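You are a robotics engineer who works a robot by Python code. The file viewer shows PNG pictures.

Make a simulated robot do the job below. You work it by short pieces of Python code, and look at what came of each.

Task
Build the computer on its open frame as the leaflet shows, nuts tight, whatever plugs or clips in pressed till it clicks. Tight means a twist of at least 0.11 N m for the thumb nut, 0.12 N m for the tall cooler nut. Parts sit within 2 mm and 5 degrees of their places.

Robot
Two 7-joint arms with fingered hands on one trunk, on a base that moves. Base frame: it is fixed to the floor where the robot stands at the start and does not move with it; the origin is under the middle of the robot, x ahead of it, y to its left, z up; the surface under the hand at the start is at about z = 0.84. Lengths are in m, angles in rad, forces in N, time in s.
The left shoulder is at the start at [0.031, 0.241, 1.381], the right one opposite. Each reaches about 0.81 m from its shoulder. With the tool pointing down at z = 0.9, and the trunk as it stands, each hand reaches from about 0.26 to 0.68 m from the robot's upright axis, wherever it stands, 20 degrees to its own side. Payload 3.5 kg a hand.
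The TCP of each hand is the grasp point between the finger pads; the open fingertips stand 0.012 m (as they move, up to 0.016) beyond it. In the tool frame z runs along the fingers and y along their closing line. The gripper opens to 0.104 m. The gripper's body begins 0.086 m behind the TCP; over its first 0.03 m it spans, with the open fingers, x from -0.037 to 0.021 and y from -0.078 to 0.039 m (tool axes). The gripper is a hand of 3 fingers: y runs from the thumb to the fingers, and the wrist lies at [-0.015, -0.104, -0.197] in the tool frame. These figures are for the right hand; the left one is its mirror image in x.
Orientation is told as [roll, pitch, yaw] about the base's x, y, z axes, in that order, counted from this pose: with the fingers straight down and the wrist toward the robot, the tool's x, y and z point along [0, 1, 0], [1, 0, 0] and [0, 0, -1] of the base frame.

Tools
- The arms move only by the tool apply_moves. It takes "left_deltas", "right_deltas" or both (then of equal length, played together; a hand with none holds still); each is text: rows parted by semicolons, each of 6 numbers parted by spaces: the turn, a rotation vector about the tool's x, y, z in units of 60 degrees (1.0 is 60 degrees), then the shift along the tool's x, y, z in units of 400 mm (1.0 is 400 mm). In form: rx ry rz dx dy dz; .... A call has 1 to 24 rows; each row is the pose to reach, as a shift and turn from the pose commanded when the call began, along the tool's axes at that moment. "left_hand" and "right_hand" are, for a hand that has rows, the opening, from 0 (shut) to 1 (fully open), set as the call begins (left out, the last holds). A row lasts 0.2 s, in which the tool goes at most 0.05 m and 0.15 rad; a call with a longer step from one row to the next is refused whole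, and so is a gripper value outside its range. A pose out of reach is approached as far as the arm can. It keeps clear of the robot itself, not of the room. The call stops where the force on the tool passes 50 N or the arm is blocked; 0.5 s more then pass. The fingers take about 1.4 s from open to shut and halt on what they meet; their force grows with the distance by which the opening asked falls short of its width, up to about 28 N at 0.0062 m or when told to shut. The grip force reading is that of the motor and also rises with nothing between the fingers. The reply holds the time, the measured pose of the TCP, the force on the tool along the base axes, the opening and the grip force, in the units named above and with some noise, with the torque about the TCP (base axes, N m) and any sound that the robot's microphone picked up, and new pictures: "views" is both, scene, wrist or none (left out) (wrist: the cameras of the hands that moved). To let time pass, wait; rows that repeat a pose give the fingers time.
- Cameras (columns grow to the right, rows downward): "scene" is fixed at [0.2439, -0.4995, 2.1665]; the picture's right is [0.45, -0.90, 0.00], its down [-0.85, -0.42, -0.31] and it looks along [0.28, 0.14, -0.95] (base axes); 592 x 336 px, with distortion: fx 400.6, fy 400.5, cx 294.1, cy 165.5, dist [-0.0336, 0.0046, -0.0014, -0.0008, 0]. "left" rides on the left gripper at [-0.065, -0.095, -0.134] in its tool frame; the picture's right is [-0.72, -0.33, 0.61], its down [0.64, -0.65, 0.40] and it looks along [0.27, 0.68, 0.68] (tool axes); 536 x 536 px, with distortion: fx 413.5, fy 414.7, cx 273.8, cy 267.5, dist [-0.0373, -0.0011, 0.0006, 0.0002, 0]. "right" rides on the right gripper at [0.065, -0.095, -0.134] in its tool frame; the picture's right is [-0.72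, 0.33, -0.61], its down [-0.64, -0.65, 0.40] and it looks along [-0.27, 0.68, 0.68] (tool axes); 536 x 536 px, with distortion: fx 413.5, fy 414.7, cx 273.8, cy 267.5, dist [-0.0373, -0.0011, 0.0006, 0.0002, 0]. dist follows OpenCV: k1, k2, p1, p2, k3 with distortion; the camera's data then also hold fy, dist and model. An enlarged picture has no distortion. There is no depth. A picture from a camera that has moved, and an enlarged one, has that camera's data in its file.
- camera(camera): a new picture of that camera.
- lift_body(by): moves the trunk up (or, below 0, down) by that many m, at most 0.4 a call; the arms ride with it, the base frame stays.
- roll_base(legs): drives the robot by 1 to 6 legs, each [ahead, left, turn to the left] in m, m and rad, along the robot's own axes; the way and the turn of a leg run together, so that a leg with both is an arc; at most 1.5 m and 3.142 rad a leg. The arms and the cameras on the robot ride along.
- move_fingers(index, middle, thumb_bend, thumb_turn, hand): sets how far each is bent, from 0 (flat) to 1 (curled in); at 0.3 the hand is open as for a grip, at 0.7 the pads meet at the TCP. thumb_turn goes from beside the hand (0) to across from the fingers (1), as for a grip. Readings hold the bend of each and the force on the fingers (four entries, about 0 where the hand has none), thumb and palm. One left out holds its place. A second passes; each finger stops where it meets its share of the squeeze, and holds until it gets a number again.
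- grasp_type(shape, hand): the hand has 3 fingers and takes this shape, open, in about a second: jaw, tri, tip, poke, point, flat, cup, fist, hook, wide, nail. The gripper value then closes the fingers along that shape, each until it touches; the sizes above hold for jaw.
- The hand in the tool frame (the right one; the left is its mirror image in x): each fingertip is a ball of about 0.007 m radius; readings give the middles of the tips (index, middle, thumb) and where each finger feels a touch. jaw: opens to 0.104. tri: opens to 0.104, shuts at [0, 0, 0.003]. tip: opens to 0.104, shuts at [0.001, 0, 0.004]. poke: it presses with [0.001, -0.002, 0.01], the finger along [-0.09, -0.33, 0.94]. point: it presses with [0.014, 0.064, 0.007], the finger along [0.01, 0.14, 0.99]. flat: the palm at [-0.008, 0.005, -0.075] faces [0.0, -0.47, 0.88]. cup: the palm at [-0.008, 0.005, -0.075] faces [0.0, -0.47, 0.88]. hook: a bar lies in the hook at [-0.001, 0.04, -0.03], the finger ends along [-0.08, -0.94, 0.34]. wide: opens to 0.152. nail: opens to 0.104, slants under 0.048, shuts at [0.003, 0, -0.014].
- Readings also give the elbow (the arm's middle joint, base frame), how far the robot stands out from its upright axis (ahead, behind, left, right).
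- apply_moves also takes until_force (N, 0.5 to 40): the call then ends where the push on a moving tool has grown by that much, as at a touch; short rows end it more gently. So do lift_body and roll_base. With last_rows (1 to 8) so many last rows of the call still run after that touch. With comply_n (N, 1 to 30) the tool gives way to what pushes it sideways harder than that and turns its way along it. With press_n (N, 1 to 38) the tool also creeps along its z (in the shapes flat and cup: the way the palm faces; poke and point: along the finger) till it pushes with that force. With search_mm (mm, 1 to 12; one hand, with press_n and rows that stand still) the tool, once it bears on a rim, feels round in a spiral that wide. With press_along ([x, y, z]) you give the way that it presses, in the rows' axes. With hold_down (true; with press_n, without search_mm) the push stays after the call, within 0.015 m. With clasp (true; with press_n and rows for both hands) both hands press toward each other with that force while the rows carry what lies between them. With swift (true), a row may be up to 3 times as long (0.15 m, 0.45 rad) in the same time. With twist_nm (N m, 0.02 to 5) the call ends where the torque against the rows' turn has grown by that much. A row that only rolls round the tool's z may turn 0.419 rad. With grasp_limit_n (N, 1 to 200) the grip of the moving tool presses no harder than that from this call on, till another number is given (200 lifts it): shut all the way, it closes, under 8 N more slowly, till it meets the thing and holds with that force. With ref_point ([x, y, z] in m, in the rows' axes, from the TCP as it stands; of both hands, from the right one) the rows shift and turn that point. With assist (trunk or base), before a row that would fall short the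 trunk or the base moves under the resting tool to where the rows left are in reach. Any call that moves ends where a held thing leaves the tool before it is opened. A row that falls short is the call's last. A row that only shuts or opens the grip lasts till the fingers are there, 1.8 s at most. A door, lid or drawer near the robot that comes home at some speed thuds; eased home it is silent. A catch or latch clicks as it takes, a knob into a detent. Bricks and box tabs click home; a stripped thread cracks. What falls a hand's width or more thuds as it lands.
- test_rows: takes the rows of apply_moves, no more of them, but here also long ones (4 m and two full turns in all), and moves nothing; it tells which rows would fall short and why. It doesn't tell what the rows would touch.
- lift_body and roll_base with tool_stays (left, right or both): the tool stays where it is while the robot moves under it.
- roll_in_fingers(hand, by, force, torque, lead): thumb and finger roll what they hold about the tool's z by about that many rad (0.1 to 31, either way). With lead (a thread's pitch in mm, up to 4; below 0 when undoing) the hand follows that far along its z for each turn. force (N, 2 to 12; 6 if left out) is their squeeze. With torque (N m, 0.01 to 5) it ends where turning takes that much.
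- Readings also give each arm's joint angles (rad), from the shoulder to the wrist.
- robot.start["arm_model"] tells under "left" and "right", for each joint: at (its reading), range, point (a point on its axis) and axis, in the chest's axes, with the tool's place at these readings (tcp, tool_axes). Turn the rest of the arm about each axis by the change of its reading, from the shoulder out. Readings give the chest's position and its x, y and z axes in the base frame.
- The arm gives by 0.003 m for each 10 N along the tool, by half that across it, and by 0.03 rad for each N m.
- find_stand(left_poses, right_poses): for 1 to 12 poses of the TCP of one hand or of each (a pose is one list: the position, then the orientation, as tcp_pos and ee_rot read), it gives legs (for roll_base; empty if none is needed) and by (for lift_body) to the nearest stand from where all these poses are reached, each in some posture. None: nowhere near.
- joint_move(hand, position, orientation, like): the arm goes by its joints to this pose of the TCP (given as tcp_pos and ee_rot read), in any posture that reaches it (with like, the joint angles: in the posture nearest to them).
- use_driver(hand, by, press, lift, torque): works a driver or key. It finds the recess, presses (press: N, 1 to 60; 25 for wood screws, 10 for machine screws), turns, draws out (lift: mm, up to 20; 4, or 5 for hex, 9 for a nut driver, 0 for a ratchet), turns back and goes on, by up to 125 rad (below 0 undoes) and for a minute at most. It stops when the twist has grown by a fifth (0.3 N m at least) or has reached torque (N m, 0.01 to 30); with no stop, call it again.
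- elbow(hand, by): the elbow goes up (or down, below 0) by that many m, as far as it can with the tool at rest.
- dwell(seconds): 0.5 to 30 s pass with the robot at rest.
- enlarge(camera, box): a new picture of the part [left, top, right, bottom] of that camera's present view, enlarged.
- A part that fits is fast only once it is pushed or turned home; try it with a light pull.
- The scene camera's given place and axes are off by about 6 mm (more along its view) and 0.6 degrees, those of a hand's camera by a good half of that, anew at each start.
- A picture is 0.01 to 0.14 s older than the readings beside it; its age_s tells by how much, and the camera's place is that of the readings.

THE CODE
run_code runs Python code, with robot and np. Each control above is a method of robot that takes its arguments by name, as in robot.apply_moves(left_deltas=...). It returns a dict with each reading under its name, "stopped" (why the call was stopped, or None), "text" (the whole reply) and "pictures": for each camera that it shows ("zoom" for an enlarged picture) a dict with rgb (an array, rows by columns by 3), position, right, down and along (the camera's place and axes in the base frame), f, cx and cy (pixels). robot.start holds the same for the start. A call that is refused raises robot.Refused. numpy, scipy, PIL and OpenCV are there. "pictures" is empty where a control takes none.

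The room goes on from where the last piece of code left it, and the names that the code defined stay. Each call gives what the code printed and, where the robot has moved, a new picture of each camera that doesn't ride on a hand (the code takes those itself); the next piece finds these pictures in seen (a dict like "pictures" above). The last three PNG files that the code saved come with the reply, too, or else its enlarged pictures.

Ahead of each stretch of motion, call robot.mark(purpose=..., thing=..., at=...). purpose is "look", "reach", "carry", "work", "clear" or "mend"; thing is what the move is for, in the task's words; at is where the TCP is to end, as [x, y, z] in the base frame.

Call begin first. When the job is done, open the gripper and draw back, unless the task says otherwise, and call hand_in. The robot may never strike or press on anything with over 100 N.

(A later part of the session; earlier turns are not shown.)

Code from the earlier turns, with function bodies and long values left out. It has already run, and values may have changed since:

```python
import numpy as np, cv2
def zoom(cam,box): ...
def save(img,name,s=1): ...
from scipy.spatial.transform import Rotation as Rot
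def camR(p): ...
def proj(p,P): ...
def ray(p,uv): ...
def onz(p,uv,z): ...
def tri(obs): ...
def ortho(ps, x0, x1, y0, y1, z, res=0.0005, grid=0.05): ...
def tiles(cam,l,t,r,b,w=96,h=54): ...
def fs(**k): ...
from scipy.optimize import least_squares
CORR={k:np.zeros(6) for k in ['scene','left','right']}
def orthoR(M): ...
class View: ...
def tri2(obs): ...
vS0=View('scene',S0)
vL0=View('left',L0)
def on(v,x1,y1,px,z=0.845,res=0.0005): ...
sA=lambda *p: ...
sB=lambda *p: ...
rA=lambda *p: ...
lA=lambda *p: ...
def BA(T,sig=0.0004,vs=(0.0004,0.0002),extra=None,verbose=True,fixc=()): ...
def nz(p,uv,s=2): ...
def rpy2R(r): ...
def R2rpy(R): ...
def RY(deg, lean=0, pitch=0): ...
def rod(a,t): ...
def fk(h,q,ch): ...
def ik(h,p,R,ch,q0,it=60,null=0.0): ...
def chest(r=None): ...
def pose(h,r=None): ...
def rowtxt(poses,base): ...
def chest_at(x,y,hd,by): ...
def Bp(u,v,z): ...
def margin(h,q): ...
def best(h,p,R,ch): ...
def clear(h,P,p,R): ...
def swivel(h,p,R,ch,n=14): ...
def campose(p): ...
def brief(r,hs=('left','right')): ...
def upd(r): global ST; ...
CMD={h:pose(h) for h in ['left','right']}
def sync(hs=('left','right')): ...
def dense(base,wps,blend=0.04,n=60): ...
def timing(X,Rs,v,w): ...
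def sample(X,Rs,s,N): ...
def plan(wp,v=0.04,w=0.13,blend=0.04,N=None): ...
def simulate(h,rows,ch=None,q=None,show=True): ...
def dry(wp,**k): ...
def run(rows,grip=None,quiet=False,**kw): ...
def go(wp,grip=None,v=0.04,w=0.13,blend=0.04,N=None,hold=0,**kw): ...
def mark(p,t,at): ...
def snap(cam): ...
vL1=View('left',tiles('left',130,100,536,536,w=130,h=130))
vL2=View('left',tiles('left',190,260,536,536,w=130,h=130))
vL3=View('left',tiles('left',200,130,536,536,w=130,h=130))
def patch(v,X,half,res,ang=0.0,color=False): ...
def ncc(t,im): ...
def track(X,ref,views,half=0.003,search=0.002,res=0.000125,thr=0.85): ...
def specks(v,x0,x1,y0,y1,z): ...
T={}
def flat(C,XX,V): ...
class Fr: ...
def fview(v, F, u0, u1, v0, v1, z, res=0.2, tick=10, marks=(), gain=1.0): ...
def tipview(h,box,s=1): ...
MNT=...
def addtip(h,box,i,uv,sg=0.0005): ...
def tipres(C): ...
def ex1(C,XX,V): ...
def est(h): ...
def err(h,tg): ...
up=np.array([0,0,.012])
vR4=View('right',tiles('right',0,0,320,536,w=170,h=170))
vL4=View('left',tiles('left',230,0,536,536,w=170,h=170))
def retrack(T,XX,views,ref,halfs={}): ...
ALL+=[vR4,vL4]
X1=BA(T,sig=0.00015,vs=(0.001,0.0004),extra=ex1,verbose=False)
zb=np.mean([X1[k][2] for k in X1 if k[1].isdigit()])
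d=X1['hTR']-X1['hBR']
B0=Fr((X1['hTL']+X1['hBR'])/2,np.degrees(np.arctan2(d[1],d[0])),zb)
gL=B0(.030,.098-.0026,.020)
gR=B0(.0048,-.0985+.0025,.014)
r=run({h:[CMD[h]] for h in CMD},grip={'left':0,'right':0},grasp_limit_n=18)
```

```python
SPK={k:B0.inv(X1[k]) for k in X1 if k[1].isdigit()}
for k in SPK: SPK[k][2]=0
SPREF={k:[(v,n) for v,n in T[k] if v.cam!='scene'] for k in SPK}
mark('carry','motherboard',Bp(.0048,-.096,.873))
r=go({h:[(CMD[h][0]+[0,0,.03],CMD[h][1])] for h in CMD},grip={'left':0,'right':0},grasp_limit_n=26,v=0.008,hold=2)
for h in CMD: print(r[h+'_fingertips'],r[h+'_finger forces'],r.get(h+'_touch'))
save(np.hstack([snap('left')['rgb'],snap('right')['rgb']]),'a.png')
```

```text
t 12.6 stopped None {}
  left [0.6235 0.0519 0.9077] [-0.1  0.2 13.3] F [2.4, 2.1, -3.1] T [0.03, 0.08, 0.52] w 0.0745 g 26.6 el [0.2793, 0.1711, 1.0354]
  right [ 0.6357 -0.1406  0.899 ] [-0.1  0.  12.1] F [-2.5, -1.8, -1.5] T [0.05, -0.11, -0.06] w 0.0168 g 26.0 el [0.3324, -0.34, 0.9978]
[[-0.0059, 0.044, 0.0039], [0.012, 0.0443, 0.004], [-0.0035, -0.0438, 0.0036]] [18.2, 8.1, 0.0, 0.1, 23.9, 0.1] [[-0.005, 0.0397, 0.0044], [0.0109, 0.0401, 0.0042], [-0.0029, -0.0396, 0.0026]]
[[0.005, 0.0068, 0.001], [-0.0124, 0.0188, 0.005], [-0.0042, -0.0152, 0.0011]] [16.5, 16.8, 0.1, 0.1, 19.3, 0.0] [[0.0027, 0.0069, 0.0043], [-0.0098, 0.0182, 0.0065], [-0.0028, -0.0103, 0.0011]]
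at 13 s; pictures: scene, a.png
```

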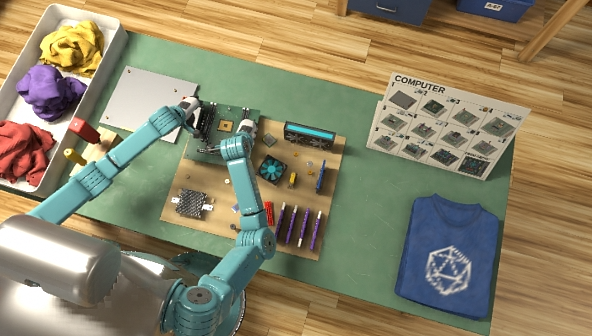

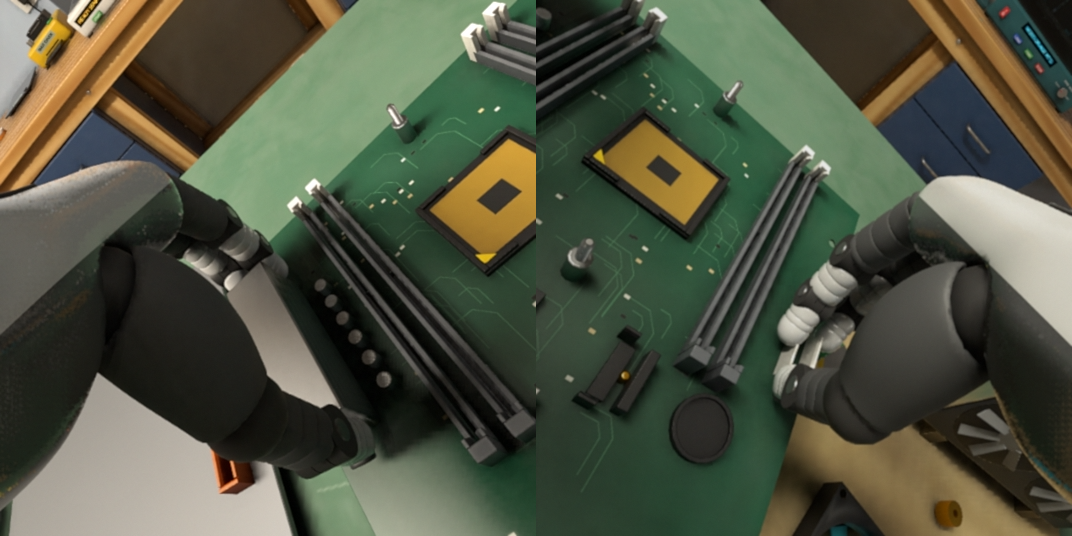

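```python
class F3:
    def __init__(s,t,R): s.t=np.array(t,float);s.R=np.array(R,float)
    def __call__(s,u,v,z=0):
        u=np.asarray(u,float);return np.stack([u,np.asarray(v,float)+0*u,z+0*u],-1)@s.R.T+s.t
    def inv(s,P): return (np.asarray(P,float)-s.t)@s.R
    def mm(s,*a): return s(*(np.array(a)/1e3))
    @property
    def a(s): return np.degrees(np.arctan2(s.R[1,0],s.R[0,0]))
    def __repr__(s): return 'F3 t=%s rpy=%s'%(np.round(s.t*1e3,2),np.round(Rot.from_matrix(s.R).as_euler('xyz',degrees=True),2))
def F2(c,a,z=None): return F3([c[0],c[1],c[2] if z is None else z],Rot.from_euler('z',a,degrees=True).as_matrix())
B0=F2(B0.c,B0.a,B0.z)
def fpatch(v,F,X,half,res,color=False):
    n=int(round(half/res));g=np.arange(-n,n+1)*res;A,Bb=np.meshgrid(-g,-g,indexing='ij')
    P=F(X[0]+A,X[1]+Bb,X[2]);best=None
    for p in v.fixed():
        if ((P[n,n]-p['position'])@p['along'])<0.02: continue
        uv=proj(p,P[::n,::n]);h,w=p['rgb'].shape[:2]
        m=min(uv[...,0].min(),w-1-uv[...,0].max(),uv[...,1].min(),h-1-uv[...,1].max())
        m=min(m,0) if m<0 else p['f']+m/100
        if best is None or m>best[0]: best=(m,p)
    if best is None or best[0]<-8: return None
    p=best[1];uv=proj(p,P).astype(np.float32)
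    im=cv2.remap(np.ascontiguousarray(p['rgb']),uv[...,0],uv[...,1],cv2.INTER_CUBIC,borderMode=cv2.BORDER_REPLICATE)
    return im if color else cv2.GaussianBlur(im.astype(np.float32).mean(2),(0,0),0.0003/res)
RES=0.000125
LM={}
for k in SPK:
    v=min(SPREF[k],key=lambda o:np.linalg.norm(o[0].pos0-X1[k]))[0]
    n=[n for w,n in SPREF[k] if w is v][0];x=B0.inv(v.onz(n,B0.t[2]));x[2]=0
    t=fpatch(v,B0,x,.003,RES)
    if t is not None: LM[k]=(SPK[k],t)
def findlm(v,F,LM,search=0.002,thr=0.8):
    o=[]
    for k,(x,t) in LM.items():
        im=fpatch(v,F,x,(t.shape[0]//2)*RES+search,RES)
        if im is None: continue
        s,di,dj=ncc(t,im)
        if s>thr: o.append((k,x,v.nrm(F(x[0]-di*RES,x[1]-dj*RES,x[2]))))
    return o
def fitpose(obs,F,pr=(0.05,0.05,0.05,0.01,0.01,0.01)):
    # obs: list of (view,[(k,x,n)])
    def mk(d): return F3(F.t+d[3:],Rot.from_rotvec(d[:3]).as_matrix()@F.R)
    def e(d):
        G=mk(d);o=[]
        for v,ob in obs:
            if not ob: continue
            pos,R=v.pose();X=np.array([b[1] for b in ob]);N=np.array([b[2] for b in ob]);q=(G(*X.T)-pos)@R.T;o.append(q[:,:2]-N*q[:,2:])
        return np.vstack(o)
    def res(d):
        r=e(d)/1e-4;r=r/(1+(r**2).sum(1,keepdims=True)/4)**.4
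        return np.r_[r.ravel(),d/np.array(pr)]
    s=least_squares(res,np.zeros(6),x_scale=1e-3);r=np.linalg.norm(e(s.x),axis=1)
    return mk(s.x),r
def coarse(v,F,LM,rng=0.012,angs=(0,)):
    best=(0,F)
    for a in angs:
        G=F3(F.t,F.R@Rot.from_euler('z',a,degrees=True).as_matrix());acc=0
        for k,(x,t) in LM.items():
            t2=t[::2,::2];t2=t2[t2.shape[0]//2-12:t2.shape[0]//2+13,t2.shape[0]//2-12:t2.shape[0]//2+13]
            im=fpatch(v,G,x,.003+rng,2*RES)
            if im is None: continue
            m=cv2.matchTemplate(im,t2,cv2.TM_CCOEFF_NORMED);acc=acc+cv2.dilate(np.maximum(m-.6,0),np.ones((5,5)))
        if np.ndim(acc)==0: continue
        acc=cv2.GaussianBlur(acc,(0,0),1.5);i,j=np.unravel_index(acc.argmax(),acc.shape);c=(acc.shape[0]-1)/2
        if acc[i,j]>best[0]: best=(acc[i,j],F3(G(-(i-c)*2*RES,-(j-c)*2*RES,0),G.R))
    return best[1]
def register(v,F,LM,rng=0.004,angs=(0,),pr=(0.05,0.05,0.05,0.01,0.01,0.01),quiet=False):
    G=coarse(v,F,LM,rng,angs)
    for s in (0.0015,0.001):
        o=findlm(v,G,LM,s);G,r=fitpose([(v,o)],G,pr)
    if not quiet: print(v.cam,G,'n',(r<3e-4).sum(),'/',len(r),'med %.3f'%(np.median(r)*1e3))
    return G,o
def look(cam,box=None,w=180):
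    box=box or ((0,0,340,536) if cam=='right' else (196,0,536,536))
    return View(cam,[snap(cam)]+tiles(cam,*box,w=w,h=w))
vr=look('right');vl=look('left')
G=F2(B0.t+[.009,0.003,.03],B0.a+5)
Gr,o1=register(vr,G,LM,.008,(-2,-1,0,1,2));Gl,o2=register(vl,Gr,LM)
save(np.hstack([fview(v,Gr,-120,120,-130,130,0,res=.45,tick=20) for v in (vl,vr)]),'a.png')
print(B0)
save(zoom('scene',[170,90,290,190]),'b.png',2)
```

```text
right F3 t=[622.36 -46.85 884.86] rpy=[ 0.4   0.21 16.38] n 18 / 19 med 0.024
left F3 t=[622.52 -47.88 885.68] rpy=[ 0.23  0.2  16.27] n 11 / 11 med 0.014
F3 t=[610.94 -45.94 856.11] rpy=[ 0.    0.   12.11]
at 13 s; pictures: a.png, b.png
```

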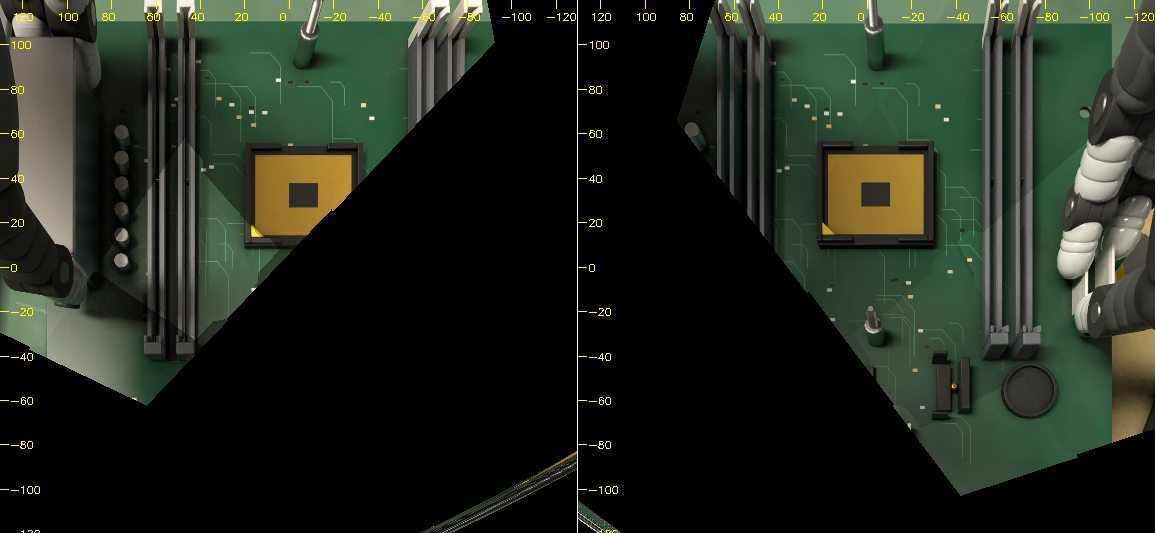

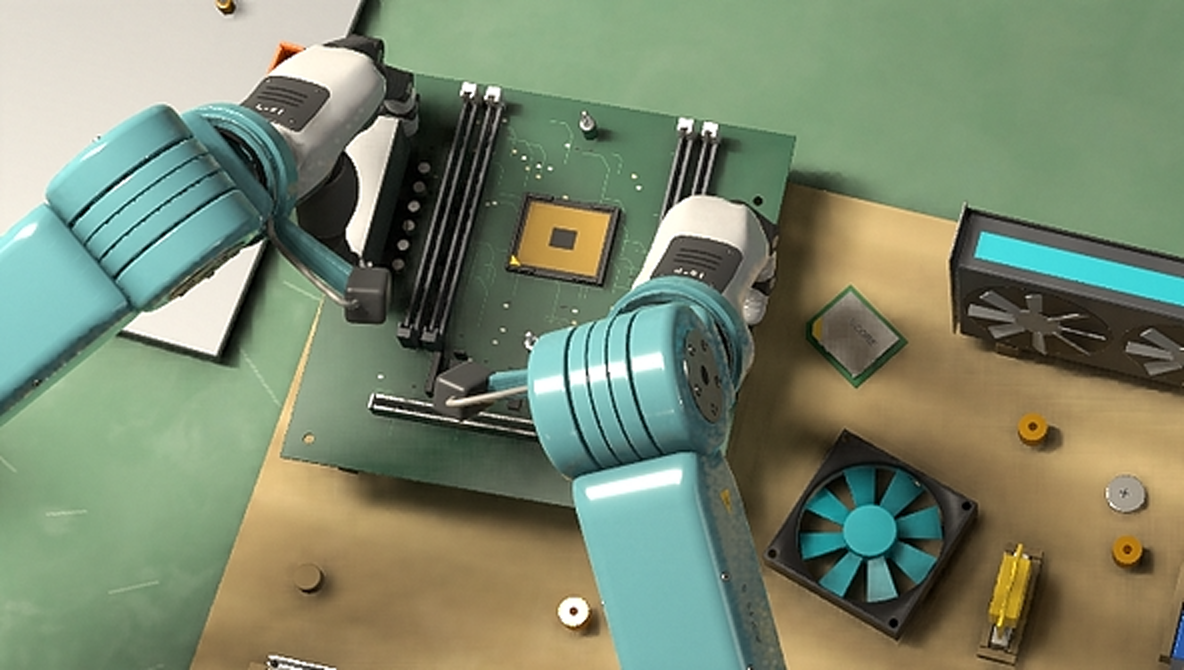

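```python
save(tipview('right',[215,260,365,430]),'a.png',2)
print(r['text'][:1500])
x,R=est('right');print('socket corners in tool',[(R.T@(Gr.mm(u,v,12)-x)*1e3).round(1) for u,v in [(-22.5,-92.3),(-22.5,-104.7),(32,-92.3),(32,-104.7)]])
save(zoom('scene',[225,115,265,155]),'b.png',2)
```

```text
time: 12.6
left_tcp_pos: [0.6235, 0.0519, 0.9077]
left_ee_rot: [-0.002, 0.004, 0.232]
left_wrist_force: [2.4, 2.1, -3.1]
left_mean force: [1.68, 1.85, -3.2]
left_ft_torque: [0.03, 0.08, 0.52]
left_gripper_width: 0.0745
left_finger_force: 26.6
left_shape: jaw
left_bend: [0.41, 0.42, 0.44, 0.98]
left_finger forces: [18.2, 8.1, 0.0, 0.1, 23.9, 0.1]
left_fingertips: [[-0.0059, 0.044, 0.0039], [0.012, 0.0443, 0.004], [-0.0035, -0.0438, 0.0036]]
left_touch: [[-0.005, 0.0397, 0.0044], [0.0109, 0.0401, 0.0042], [-0.0029, -0.0396, 0.0026]]
left_joint angles: [0.969, -0.016, -0.719, 1.234, 0.11, -1.422, 0.731]
left_elbow: [0.2793, 0.1711, 1.0354]
right_tcp_pos: [0.6357, -0.1406, 0.899]
right_ee_rot: [-0.001, 0.0, 0.211]
right_wrist_force: [-2.5, -1.8, -1.5]
right_mean force: [-1.85, -2.13, -1.82]
right_ft_torque: [0.05, -0.11, -0.06]
right_gripper_width: 0.0168
right_finger_force: 26.0
right_shape: jaw
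right_bend: [0.71, 0.61, 0.62, 1.0]
right_finger forces: [16.5, 16.8, 0.1, 0.1, 19.3, 0.0]
right_fingertips: [[0.005, 0.0068, 0.001], [-0.0124, 0.0188, 0.005], [-0.0042, -0.0152, 0.0011]]
right_touch: [[0.0027, 0.0069, 0.0043], [-0.0098, 0.0182, 0.0065], [-0.0028, -0.0103, 0.0011]]
right_joint angles: [0.768, 0.23, -0.506, 1.555, 0.218, -1.443, 0.471]
right_elbow: [0.3324, -0.34, 0.9978]
left joints allow a turn about the tool's z of: [1.396, -0.873]
right joints allow a turn about the tool's z of: [1.222, -1.571]
trunk travel left (down, up): [-0.316, 0.438]
robot x, y, heading: [0.0177
socket corners in tool [array([ 0.2, -9.5,  2.6]), array([-12.2,  -8.6,   2.7]), array([ 4.3, 44.8,  2.7]), array([-8.1, 45.7,  2.8])]
at 13 s; pictures: a.png, b.png
```

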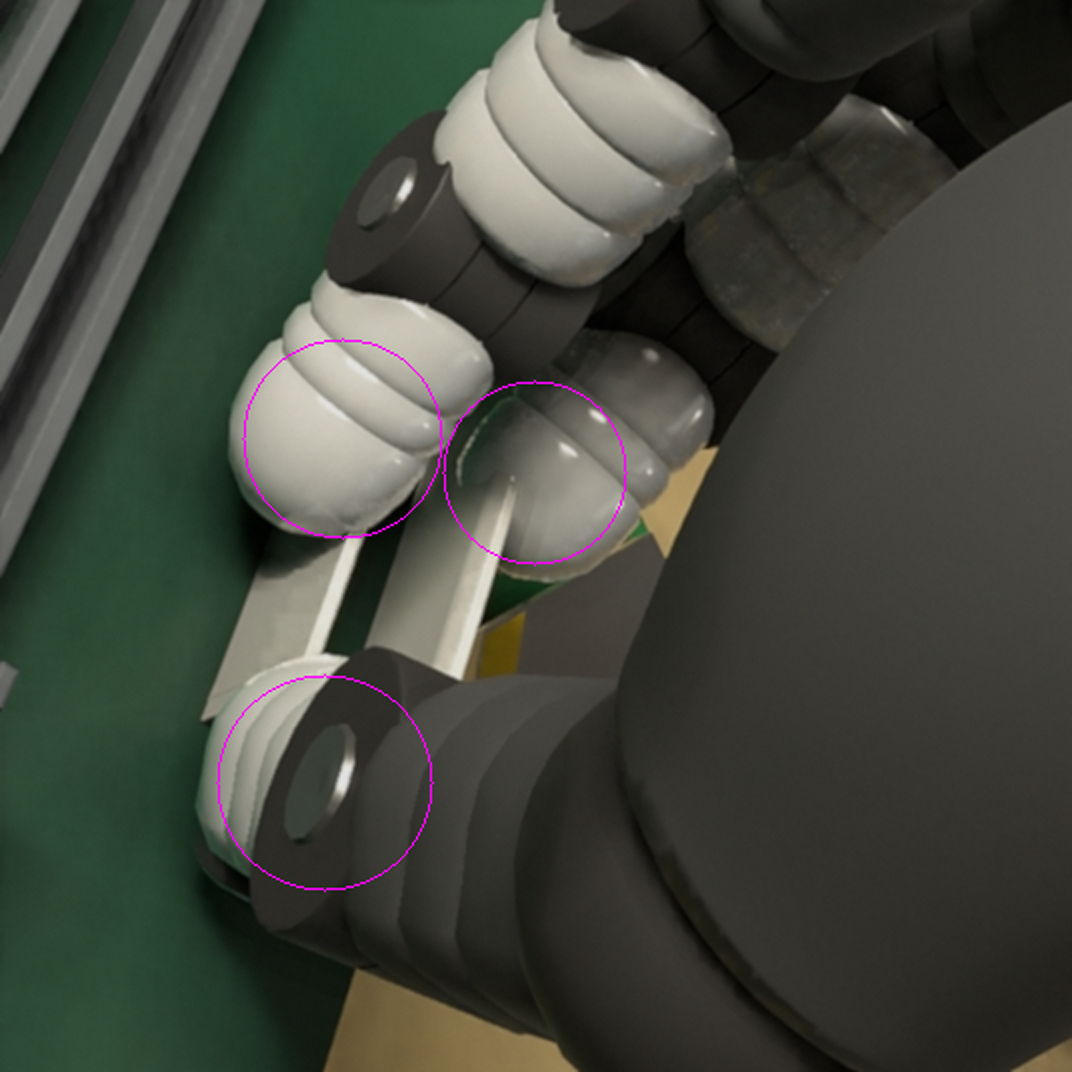

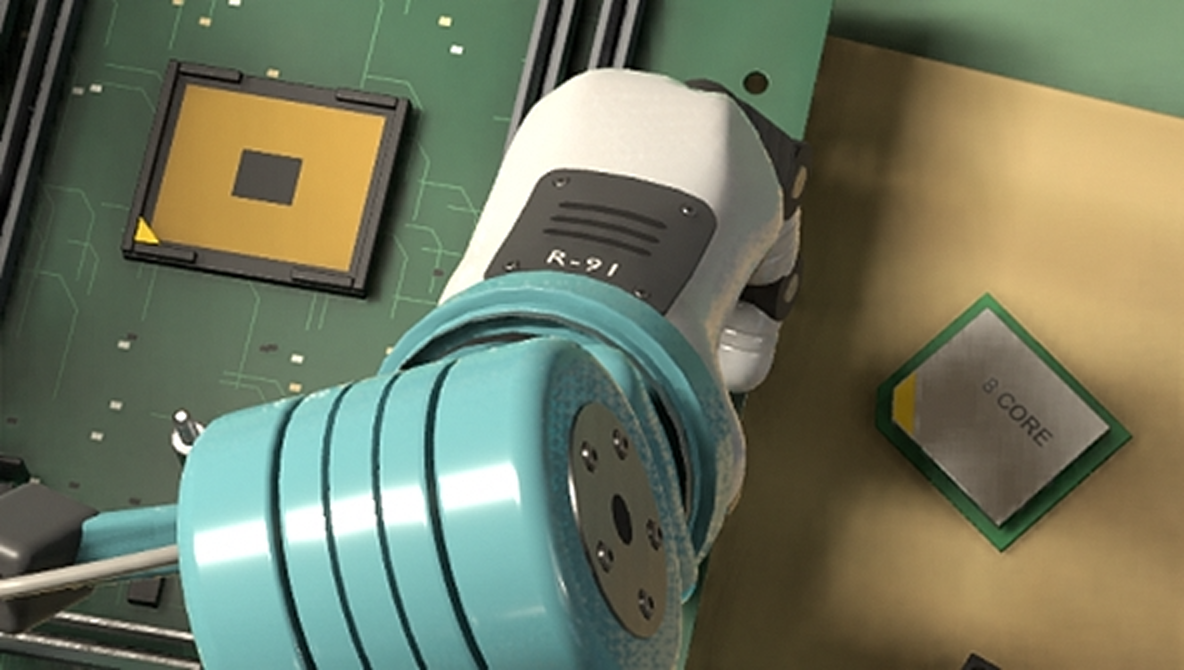

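```python
mark('mend','motherboard',B0(-.008,-.094,.014))
def moved(h,Fa,Fb,base=None):
    p,R=base or CMD[h];return Fb(*Fa.inv(p)),Fb.R@Fa.R.T@R
Gm=F2((Gr.t+Gl.t)/2,(Gr.a+Gl.a)/2)
pR,_=moved('right',Gm,B0,est('right'));dR=pR-est('right')[0];print(dR)
r=go({'left':[(CMD['left'][0]+[0,0,-.03],CMD['left'][1])],'right':[(CMD['right'][0]+[dR[0]*.8,dR[1]*.8,-.03],CMD['right'][1])]},v=0.009,hold=1,until_force=8)
for h in CMD: print(r[h+'_fingertips'],r[h+'_finger forces'],r.get(h+'_touch'))
vr=look('right');Gr,o1=register(vr,F2(B0.t,B0.a+1),LM,.008,(-2,-1,0,1,2))
save(np.hstack([snap('left')['rgb'],snap('right')['rgb']]),'a.png')
```

```text
[-0.0183  0.0007 -0.0292]
t 14.8 stopped None {}
  left [0.623  0.0529 0.8788] [-0.2  0.1 13.2] F [1.6, 1.7, -2.9] T [0.02, -0.01, 0.48] w 0.0755 g 25.6 el [0.2671, 0.1693, 1.0312]
  right [ 0.6212 -0.1395  0.8693] [ 0.  -0.1 11.9] F [-1.4, -2.0, -0.3] T [0.02, -0.1, -0.15] w 0.0159 g 25.9 el [0.3163, -0.3457, 0.9862]
[[-0.0059, 0.044, 0.0039], [0.0115, 0.0451, 0.0041], [0.0017, -0.0434, 0.003]] [16.2, 9.4, 0.1, 0.0, 23.5, 0.0] [[-0.005, 0.0395, 0.0037], [0.0113, 0.0396, 0.0043], [0.0022, -0.0401, 0.0035]]
[[0.005, 0.0068, 0.001], [-0.0148, 0.0183, 0.005], [-0.0028, -0.0133, 0.0013]] [18.6, 19.7, 0.0, 0.1, 18.6, 0.0] [[0.0023, 0.0068, 0.0038], [-0.0095, 0.0183, 0.0054], [-0.0028, -0.0089, 0.0013]]
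right F3 t=[614.6  -43.59 856.51] rpy=[ 0.13 -0.01 12.74] n 18 / 19 med 0.021
at 15 s; pictures: scene, a.png
```

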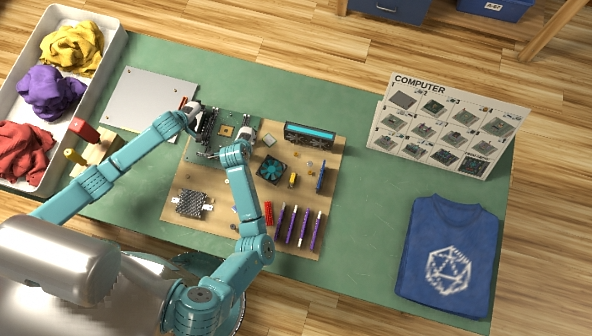

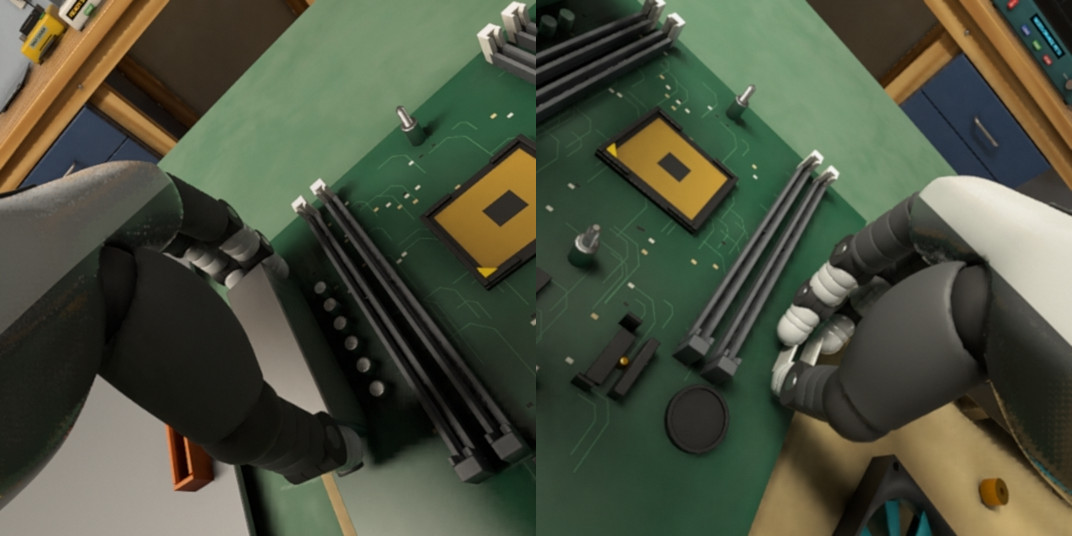

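```python
def fing(r,h='right'): print('   ',r[h+'_bend'],r[h+'_fingertips'],r[h+'_finger forces'],r.get(h+'_touch'))
r=upd(robot.move_fingers(hand='right',thumb_bend=0.42));brief(r);fing(r)
r=upd(robot.move_fingers(hand='right',index=0.86));brief(r);fing(r)
save(np.hstack([snap('left')['rgb'],snap('right')['rgb']]),'a.png')
```

```text
t 16.0 stopped None {}
  left [0.6226 0.0527 0.8788] [-0.2  0.  12.9] F [0.8, 1.0, -2.4] T [0.0, -0.04, 0.29] w 0.0752 g 26.1 el [0.2703, 0.1723, 1.0275]
  right [ 0.6213 -0.1393  0.8694] [-0.1  0.1 12. ] F [-0.4, -0.4, 2.4] T [-0.04, -0.02, -0.13] w 0.0339 g 9.3 el [0.3143, -0.3431, 0.9843]
    [0.71, 0.61, 0.49, 1.0] [[0.0072, 0.0066, 0.0013], [-0.0148, 0.0183, 0.005], [-0.0072, -0.0397, 0.002]] [8.5, 10.6, 0.1, 0.1, 0.1, 0.0] [[0.0019, 0.0073, 0.0005], [-0.0099, 0.019, 0.0062], None]
t 17.3 stopped None {}
  left [0.6225 0.0511 0.8773] [-0.1  0.  12.7] F [0.8, -0.4, -2.7] T [0.0, -0.06, 0.11] w 0.0752 g 25.2 el [0.2703, 0.1723, 1.0275]
  right [ 0.6214 -0.1395  0.8688] [-0.2  0.2 11.9] F [0.3, 0.4, 1.0] T [-0.01, -0.05, -0.1] w 0.0302 g 7.1 el [0.3143, -0.3431, 0.9843]
    [0.72, 0.63, 0.5, 1.0] [[0.0058, 0.0034, 0.0002], [-0.0148, 0.0163, 0.0044], [-0.0072, -0.0397, 0.002]] [6.9, 7.3, 0.0, 0.0, 0.1, 0.0] [[0.0014, 0.0033, 0.0014], [-0.0094, 0.0168, 0.0039], None]
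at 17 s; pictures: scene, a.png
```

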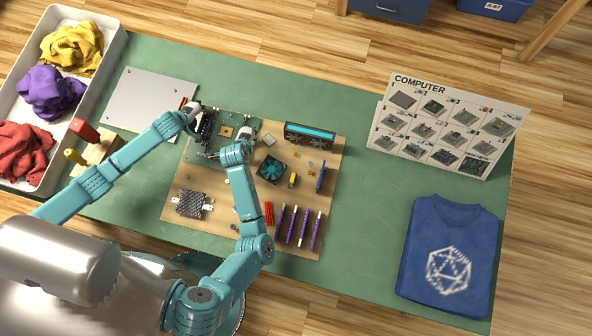

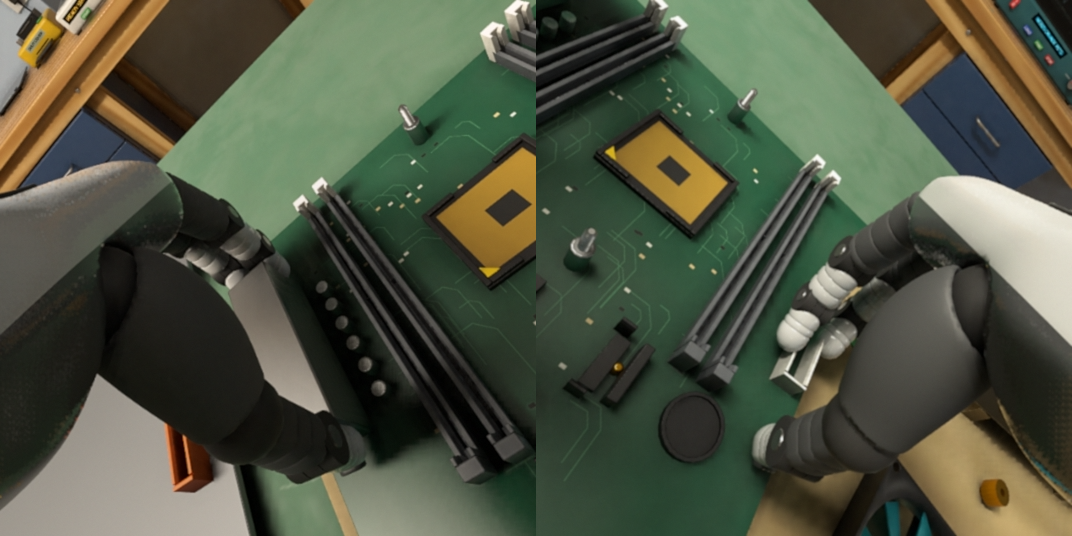

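```python
r=upd(robot.move_fingers(hand='right',index=0.3));brief(r);fing(r)
save(np.hstack([snap('left')['rgb'],snap('right')['rgb']]),'a.png')
```

```text
t 18.6 stopped None {}
  left [0.6226 0.0515 0.8776] [ 0.4  0.2 12.6] F [1.5, 1.3, -3.3] T [-0.01, -0.04, 0.29] w 0.0749 g 25.9 el [0.2746, 0.17, 1.0293]
  right [ 0.621  -0.1395  0.8696] [-0.1  0.1 12.3] F [-2.4, -1.1, 2.5] T [-0.09, -0.07, 0.1] w 0.0659 g 6.1 el [0.3143, -0.3431, 0.9843]
    [0.44, 0.59, 0.47, 1.0] [[0.0064, 0.0401, 0.0051], [-0.0155, 0.0198, 0.0048], [-0.0072, -0.0397, 0.002]] [5.0, 8.2, 0.0, 0.0, 0.1, 0.0] [[0.0016, 0.0429, 0.004], [-0.0113, 0.0207, 0.0058], None]
at 19 s; pictures: scene, a.png
```

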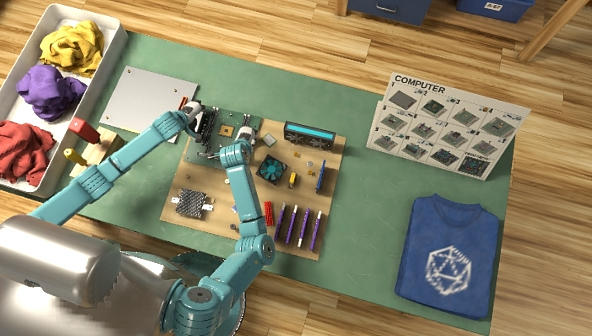

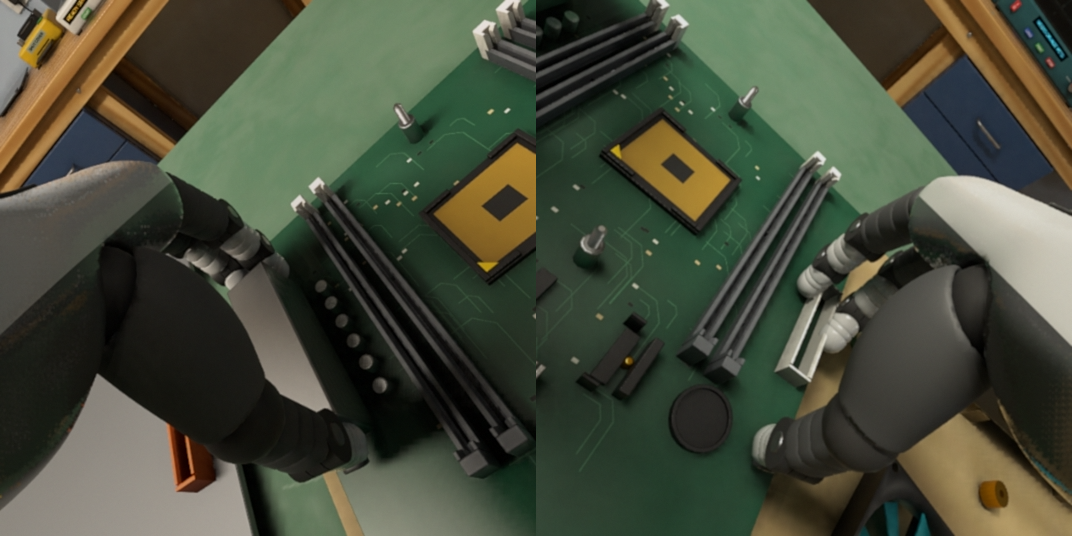

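```python
p,R=CMD['right']
rows={'right':[(p+R@d,R) for d in [[0,0,-.0005],[-.001,0,-.001],[-.002,0,-.003],[-.002,.002,-.007],[-.002,.006,-.014],[-.002,.012,-.022],[-.002,.015,-.026]]]}
r=run(rows,grip={'right':1.0});fing(r)
r=upd(robot.grasp_type(shape='tip',hand='right'));brief(r);fing(r)
vr=look('right');Gr,o1=register(vr,F2(B0.t,B0.a+1),LM,.008,(-2,-1,0,1,2))
save(np.hstack([snap('left')['rgb'],snap('right')['rgb']]),'a.png')
```

```text
t 21.9 stopped None {}
  right [ 0.6379 -0.1386  0.8972] [ 0.1  0.1 12.1] F [-0.6, -0.4, 0.2] T [0.01, 0.04, -0.01] w 0.1012 g 0.0 el [0.3344, -0.3395, 1.0007]
    [0.32, 0.3, 0.29, 0.97] [[0.0062, 0.058, 0.0025], [-0.0105, 0.0593, 0.0046], [0.0009, -0.0598, 0.0011]] [0.0, 0.1, 0.0, 0.0, 0.0, 0.0] None
t 22.8 stopped None {}
  left [0.6226 0.0512 0.8772] [ 0.3  0.1 12.3] F [-0.1, -0.4, -3.2] T [0.02, -0.09, 0.08] w 0.0749 g 26.3 el [0.2717, 0.1698, 1.0288]
  right [ 0.6376 -0.1384  0.897 ] [ 0.1  0.1 12.1] F [-0.3, 0.1, -0.5] T [-0.01, -0.03, 0.01] w 0.1037 g 0.1 el [0.3344, -0.3395, 1.0007]
    [0.3, 0.92, 0.3, 0.97] [[0.0017, 0.0582, 0.0022], [-0.0094, -0.0029, -0.0459], [0.0001, -0.0606, 0.0031]] [0.1, 0.0, 0.0, 0.0, 0.1, 0.0] None
right F3 t=[612.8  -46.38 855.9 ] rpy=[-0.06  0.   12.11] n 16 / 16 med 0.025
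at 23 s; pictures: scene, a.png
```

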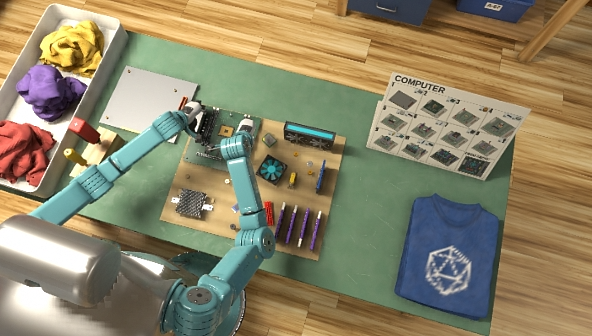

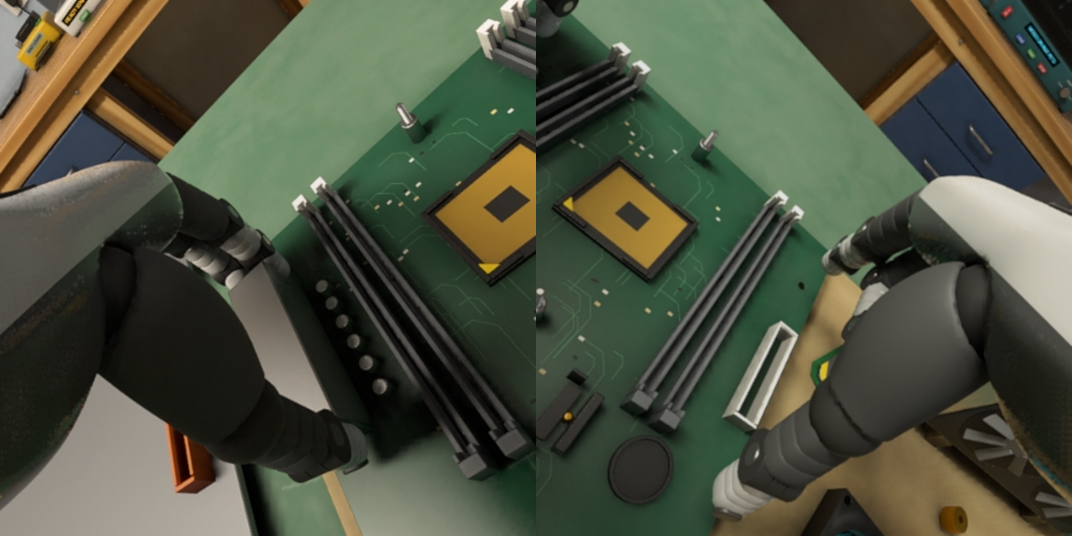

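```python
gR=Gr.mm(6,-98.7,12.5)
CMD['right']=(CMD['right'][0],CMD['right'][1]);err('right',CMD['right'])
mark('mend','motherboard',gR)
e=est('right')[0]-CMD['right'][0]
r=go({'right':[(gR-e*.8,RY(Gr.a))]},grip={'right':.72},v=0.008,hold=1,until_force=4);fing(r)
vr=look('right');G2,o1=register(vr,Gr,LM);print(G2.inv(est('right')[0])*1e3)
```

```text
err right [ 1.5 -0.7  0.6  0.4  2.5 -0.8]
t 25.1 stopped stopped in row 6 (right hand): the force on the tool changed by as much as was asked; the commanded pose now lies on the row's line, as far along as the tool got {}
  right [ 0.6373 -0.1403  0.8684] [ 0.1 -0.1 12.1] F [0.2, 1.2, 0.9] T [0.01, -0.02, -0.01] w 0.073 g 0.0 el [0.3232, -0.3417, 0.9912]
    [0.41, 0.93, 0.42, 1.0] [[0.0006, 0.045, 0.0034], [-0.0087, -0.004, -0.0467], [-0.0001, -0.0454, 0.0025]] [0.6, 0.0, 0.0, 0.1, 0.3, 0.1] [[0.0036, 0.0492, 0.0104], None, [0.0041, -0.0506, 0.0114]]
right F3 t=[612.2  -46.59 856.52] rpy=[-0.05 -0.07 12.17] n 15 / 16 med 0.024
[  5.0301 -97.0037  12.2376]
at 25 s; pictures: scene, 421_zoom.png, 422_zoom.png, 423_zoom.png
```

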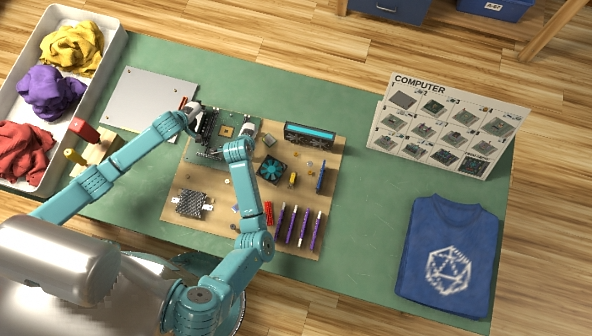

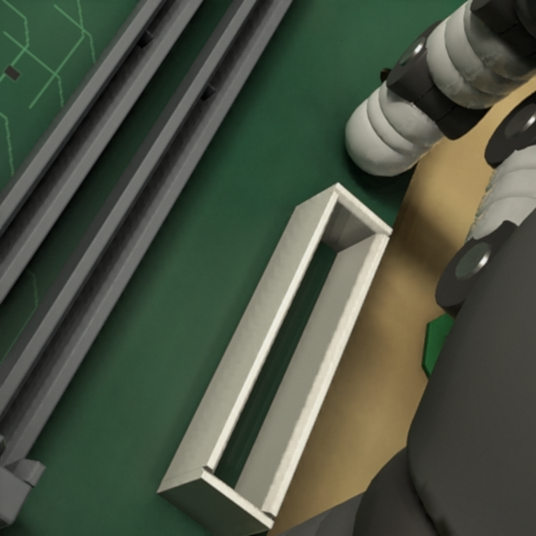

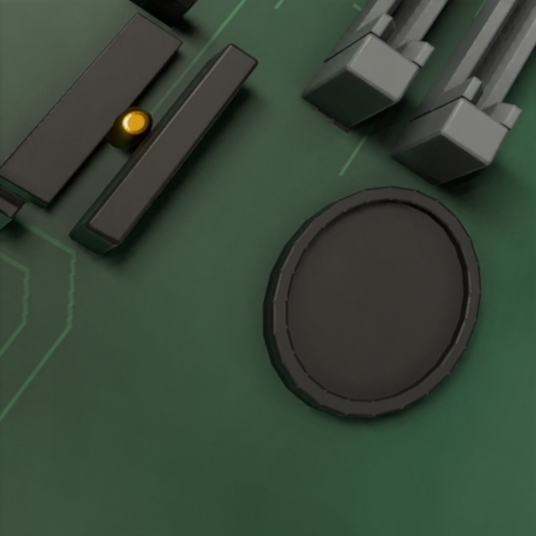

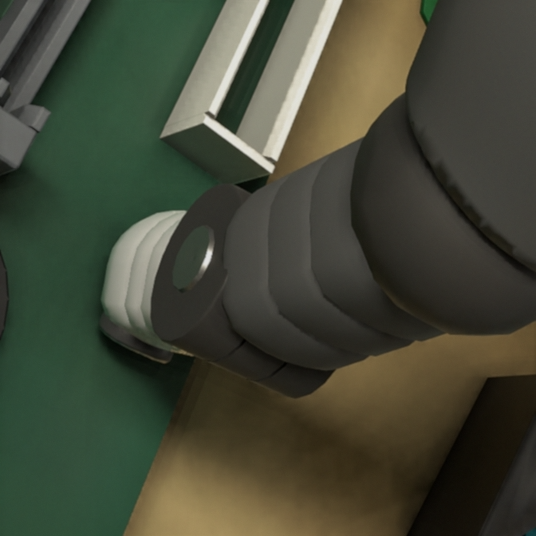

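```python
TOUCH=[(vr,est('right'),0.011,o1)]
CMD['right']=est('right');p,R=CMD['right']
tg=p+G2.R@[0.0008,-.0015,.0018]
r=run({'right':[(tg,R)]*2},grip={'right':0},grasp_limit_n=18);fing(r)
r=upd(robot.dwell(seconds=0.8));brief(r);fing(r);fing(r,'left')
save(np.hstack([snap('left')['rgb'],snap('right')['rgb']]),'a.png')
```

```text
t 25.9 stopped None {}
  right [ 0.6393 -0.1417  0.8701] [ 0.1 -0.1 12.1] F [0.5, -1.0, -0.8] T [-0.04, -0.02, 0.02] w 0.0557 g 0.0 el [0.3229, -0.3436, 0.9913]
    [0.5, 0.93, 0.47, 1.0] [[-0.0003, 0.0332, 0.0046], [-0.0087, -0.004, -0.0467], [-0.0009, -0.0361, 0.0025]] [0.0, 0.0, 0.0, 0.0, 0.3, 0.1] None
t 26.8 stopped None {}
  left [0.6225 0.0513 0.8773] [ 0.3  0.1 12.3] F [0.2, 0.3, -2.4] T [0.0, -0.05, 0.05] w 0.0749 g 26.1 el [0.2717, 0.1698, 1.0288]
  right [ 0.6393 -0.1419  0.8701] [-0.1 -0.1 11.9] F [-0.9, 0.4, 0.1] T [-0.02, 0.02, -0.02] w 0.0468 g 17.6 el [0.3229, -0.3436, 0.9913]
    [0.53, 0.97, 0.52, 1.0] [[-0.0002, 0.0297, 0.0048], [-0.0088, -0.004, -0.0537], [0.0, -0.033, 0.0031]] [17.3, 0.0, 0.0, 0.0, 17.8, 0.0] [[0.0004, 0.0254, 0.0039], None, [-0.0003, -0.0284, 0.0034]]
    [0.42, 0.41, 0.43, 0.99] [[-0.0058, 0.0439, 0.0037], [0.0114, 0.0438, 0.0038], [-0.0001, -0.0444, 0.0027]] [16.6, 8.4, 0.0, 0.1, 24.6, 0.0] [[-0.0058, 0.0395, 0.0044], [0.0113, 0.0402, 0.0035], [0.0003, -0.0395, 0.0034]]
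at 27 s; pictures: scene, a.png
```

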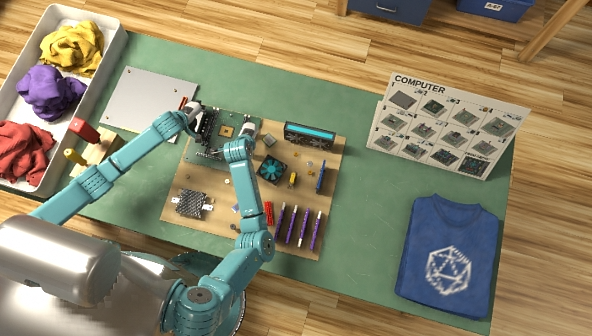

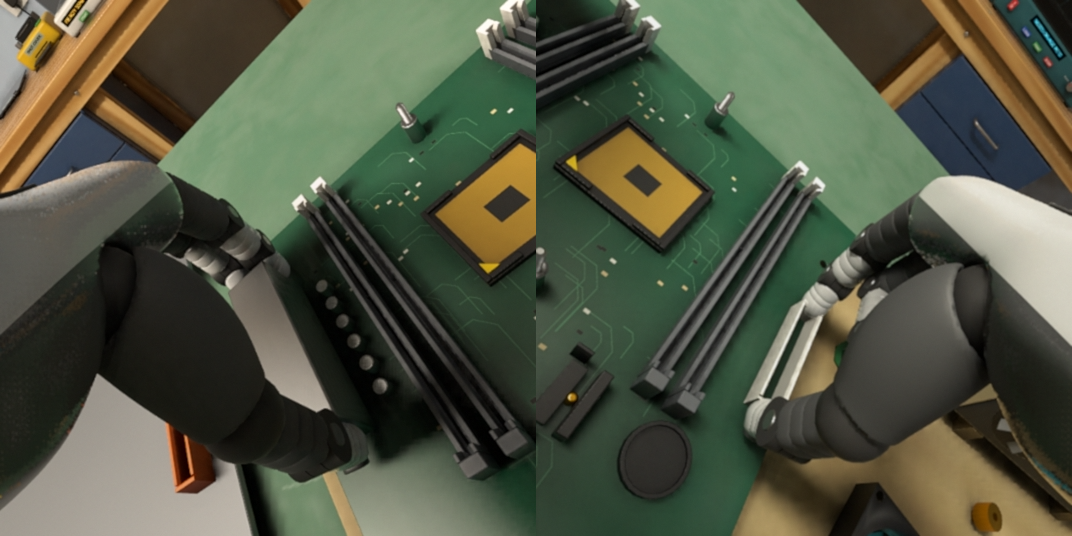

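```python
mark('carry','motherboard',Bp(.006,-.0985,.873))
r=go({h:[(CMD[h][0]+[0,0,.02],CMD[h][1])] for h in CMD},v=0.01,hold=1);fing(r);fing(r,'left')
ok=r['right_gripper_width']>0.044 and r['right_touch'][0] and abs(r['right_touch'][0][2]-0.004)<0.002
if ok:
    r=upd(robot.lift_body(by=0.16));brief(r);fing(r);fing(r,'left');print(r['chest position'],r['left_joint angles'])
    for h in CMD: CMD[h]=est(h)
    vr=look('right');G3,o1=register(vr,F2(G2.t+[0,0,.18],G2.a),LM,.008,(-1,0,1))
save(np.hstack([snap('left')['rgb'],snap('right')['rgb']]),'a.png')
```

```text
t 27.9 stopped None {}
  left [0.6211 0.0532 0.898 ] [ 0.3  0.  12.3] F [0.4, 0.0, -2.4] T [0.03, -0.05, 0.07] w 0.0749 g 26.0 el [0.273, 0.1713, 1.0358]
  right [ 0.6405 -0.1421  0.8915] [-0.1 -0.1 12. ] F [-0.5, -0.7, -0.6] T [0.01, -0.01, 0.03] w 0.0463 g 18.2 el [0.3307, -0.3383, 0.9976]
    [0.53, 1.0, 0.54, 1.0] [[-0.0002, 0.0297, 0.0048], [-0.0082, -0.0036, -0.0589], [0.0, -0.033, 0.0031]] [17.3, 0.1, 0.0, 0.0, 17.7, 0.1] [[-0.0008, 0.0252, 0.0035], None, [-0.0001, -0.0283, 0.0028]]
    [0.42, 0.41, 0.43, 0.99] [[-0.0058, 0.0439, 0.0037], [0.0114, 0.0438, 0.0038], [-0.0001, -0.0444, 0.0027]] [16.5, 8.3, 0.0, 0.0, 24.4, 0.1] [[-0.0059, 0.0399, 0.0037], [0.0112, 0.0396, 0.0044], [0.0001, -0.0398, 0.0034]]
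t 30.5 stopped None {}
  left [0.6229 0.052  1.0555] [ 0.3  0.2 12.3] F [0.3, -0.5, -2.8] T [0.01, -0.06, 0.03] w 0.0749 g 26.2 el [0.2526, 0.123, 1.2084]
  right [ 0.6411 -0.1431  1.0477] [-0.1  0.  12. ] F [-0.4, -0.4, -1.3] T [-0.03, -0.04, 0.0] w 0.0463 g 18.0 el [0.3076, -0.3139, 1.1677]
    [0.53, 1.0, 0.54, 1.0] [[-0.0002, 0.0297, 0.0048], [-0.0082, -0.0036, -0.0589], [0.0, -0.033, 0.0031]] [17.4, 0.0, 0.0, 0.0, 17.8, 0.1] [[0.0001, 0.0252, 0.0047], None, [0.0003, -0.0274, 0.0034]]
    [0.42, 0.41, 0.43, 0.99] [[-0.0058, 0.0439, 0.0037], [0.0114, 0.0438, 0.0038], [-0.0007, -0.0458, 0.0021]] [16.5, 8.3, 0.1, 0.1, 24.3, 0.0] [[-0.0066, 0.0399, 0.0043], [0.0113, 0.0408, 0.0041], [-0.001, -0.0398, 0.0028]]
[0.0324, -0.0958, 1.3818] [0.883, -0.176, -0.468, 1.007, -0.08, -1.286, 0.538]
right F3 t=[ 613.58  -45.97 1035.01] rpy=[ 0.33 -0.01 12.39] n 15 / 16 med 0.028
at 30 s; pictures: scene, a.png
```

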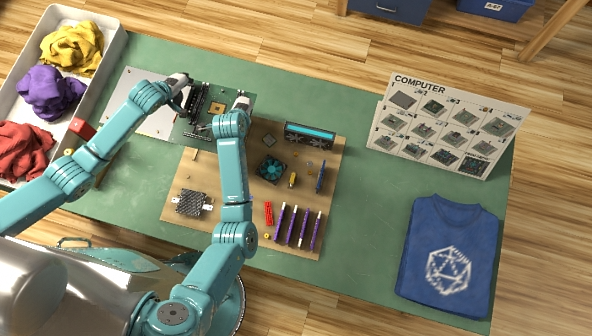

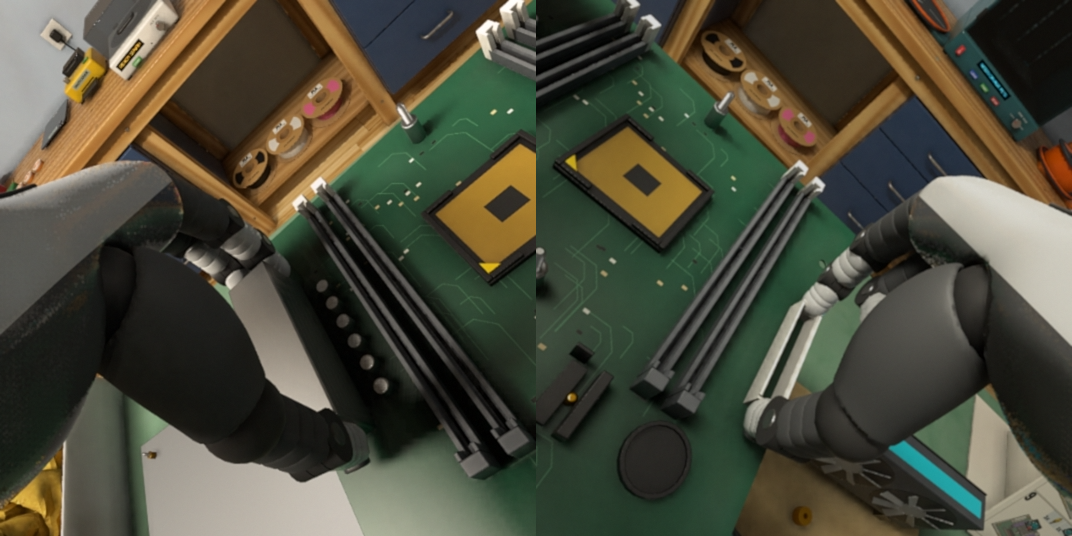

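```python
vL5=look('left',(100,380,400,536),150);Gl5,o5=register(View('left',snap('left')),G3,LM)
vS3=View('scene',tiles('scene',60,60,350,265))
p=vL1.fixed()[0];raw=View('left',robot.start['pictures']['left'])
n=np.array([(163-273.8)/413.5,(498-267.5)/414.7]);n*=1+0.0373*(n@n);pos,d=vL1.dirw(n);t=((np.array([.403,.292])-pos[:2])@d[:2])/(d[:2]@d[:2]);print('red top',pos+t*d)
Fm=F2([.6175,.2865],10.0,0.848)
S4=[(98,98),(70,-98),(-98,-98),(-98,98)]
vs=[vS0,vL0,vL1,vL2,vL3,vL5]
save(np.vstack([np.hstack([fview(v,Fm,u-11,u+11,w-11,w+11,8,res=.11,tick=5,marks=[(u,w)]) for v in vs]) for u,w in S4]),'a.png')
save(ortho(vS3.fixed(),0.25,0.80,-0.45,0.12,0.845),'b.png')
```

```text
left F3 t=[ 614.36  -46.45 1033.67] rpy=[ 0.35  0.04 12.45] n 11 / 11 med 0.027
red top [0.4018 0.2923 1.072 ]
at 30 s; pictures: a.png, b.png
```

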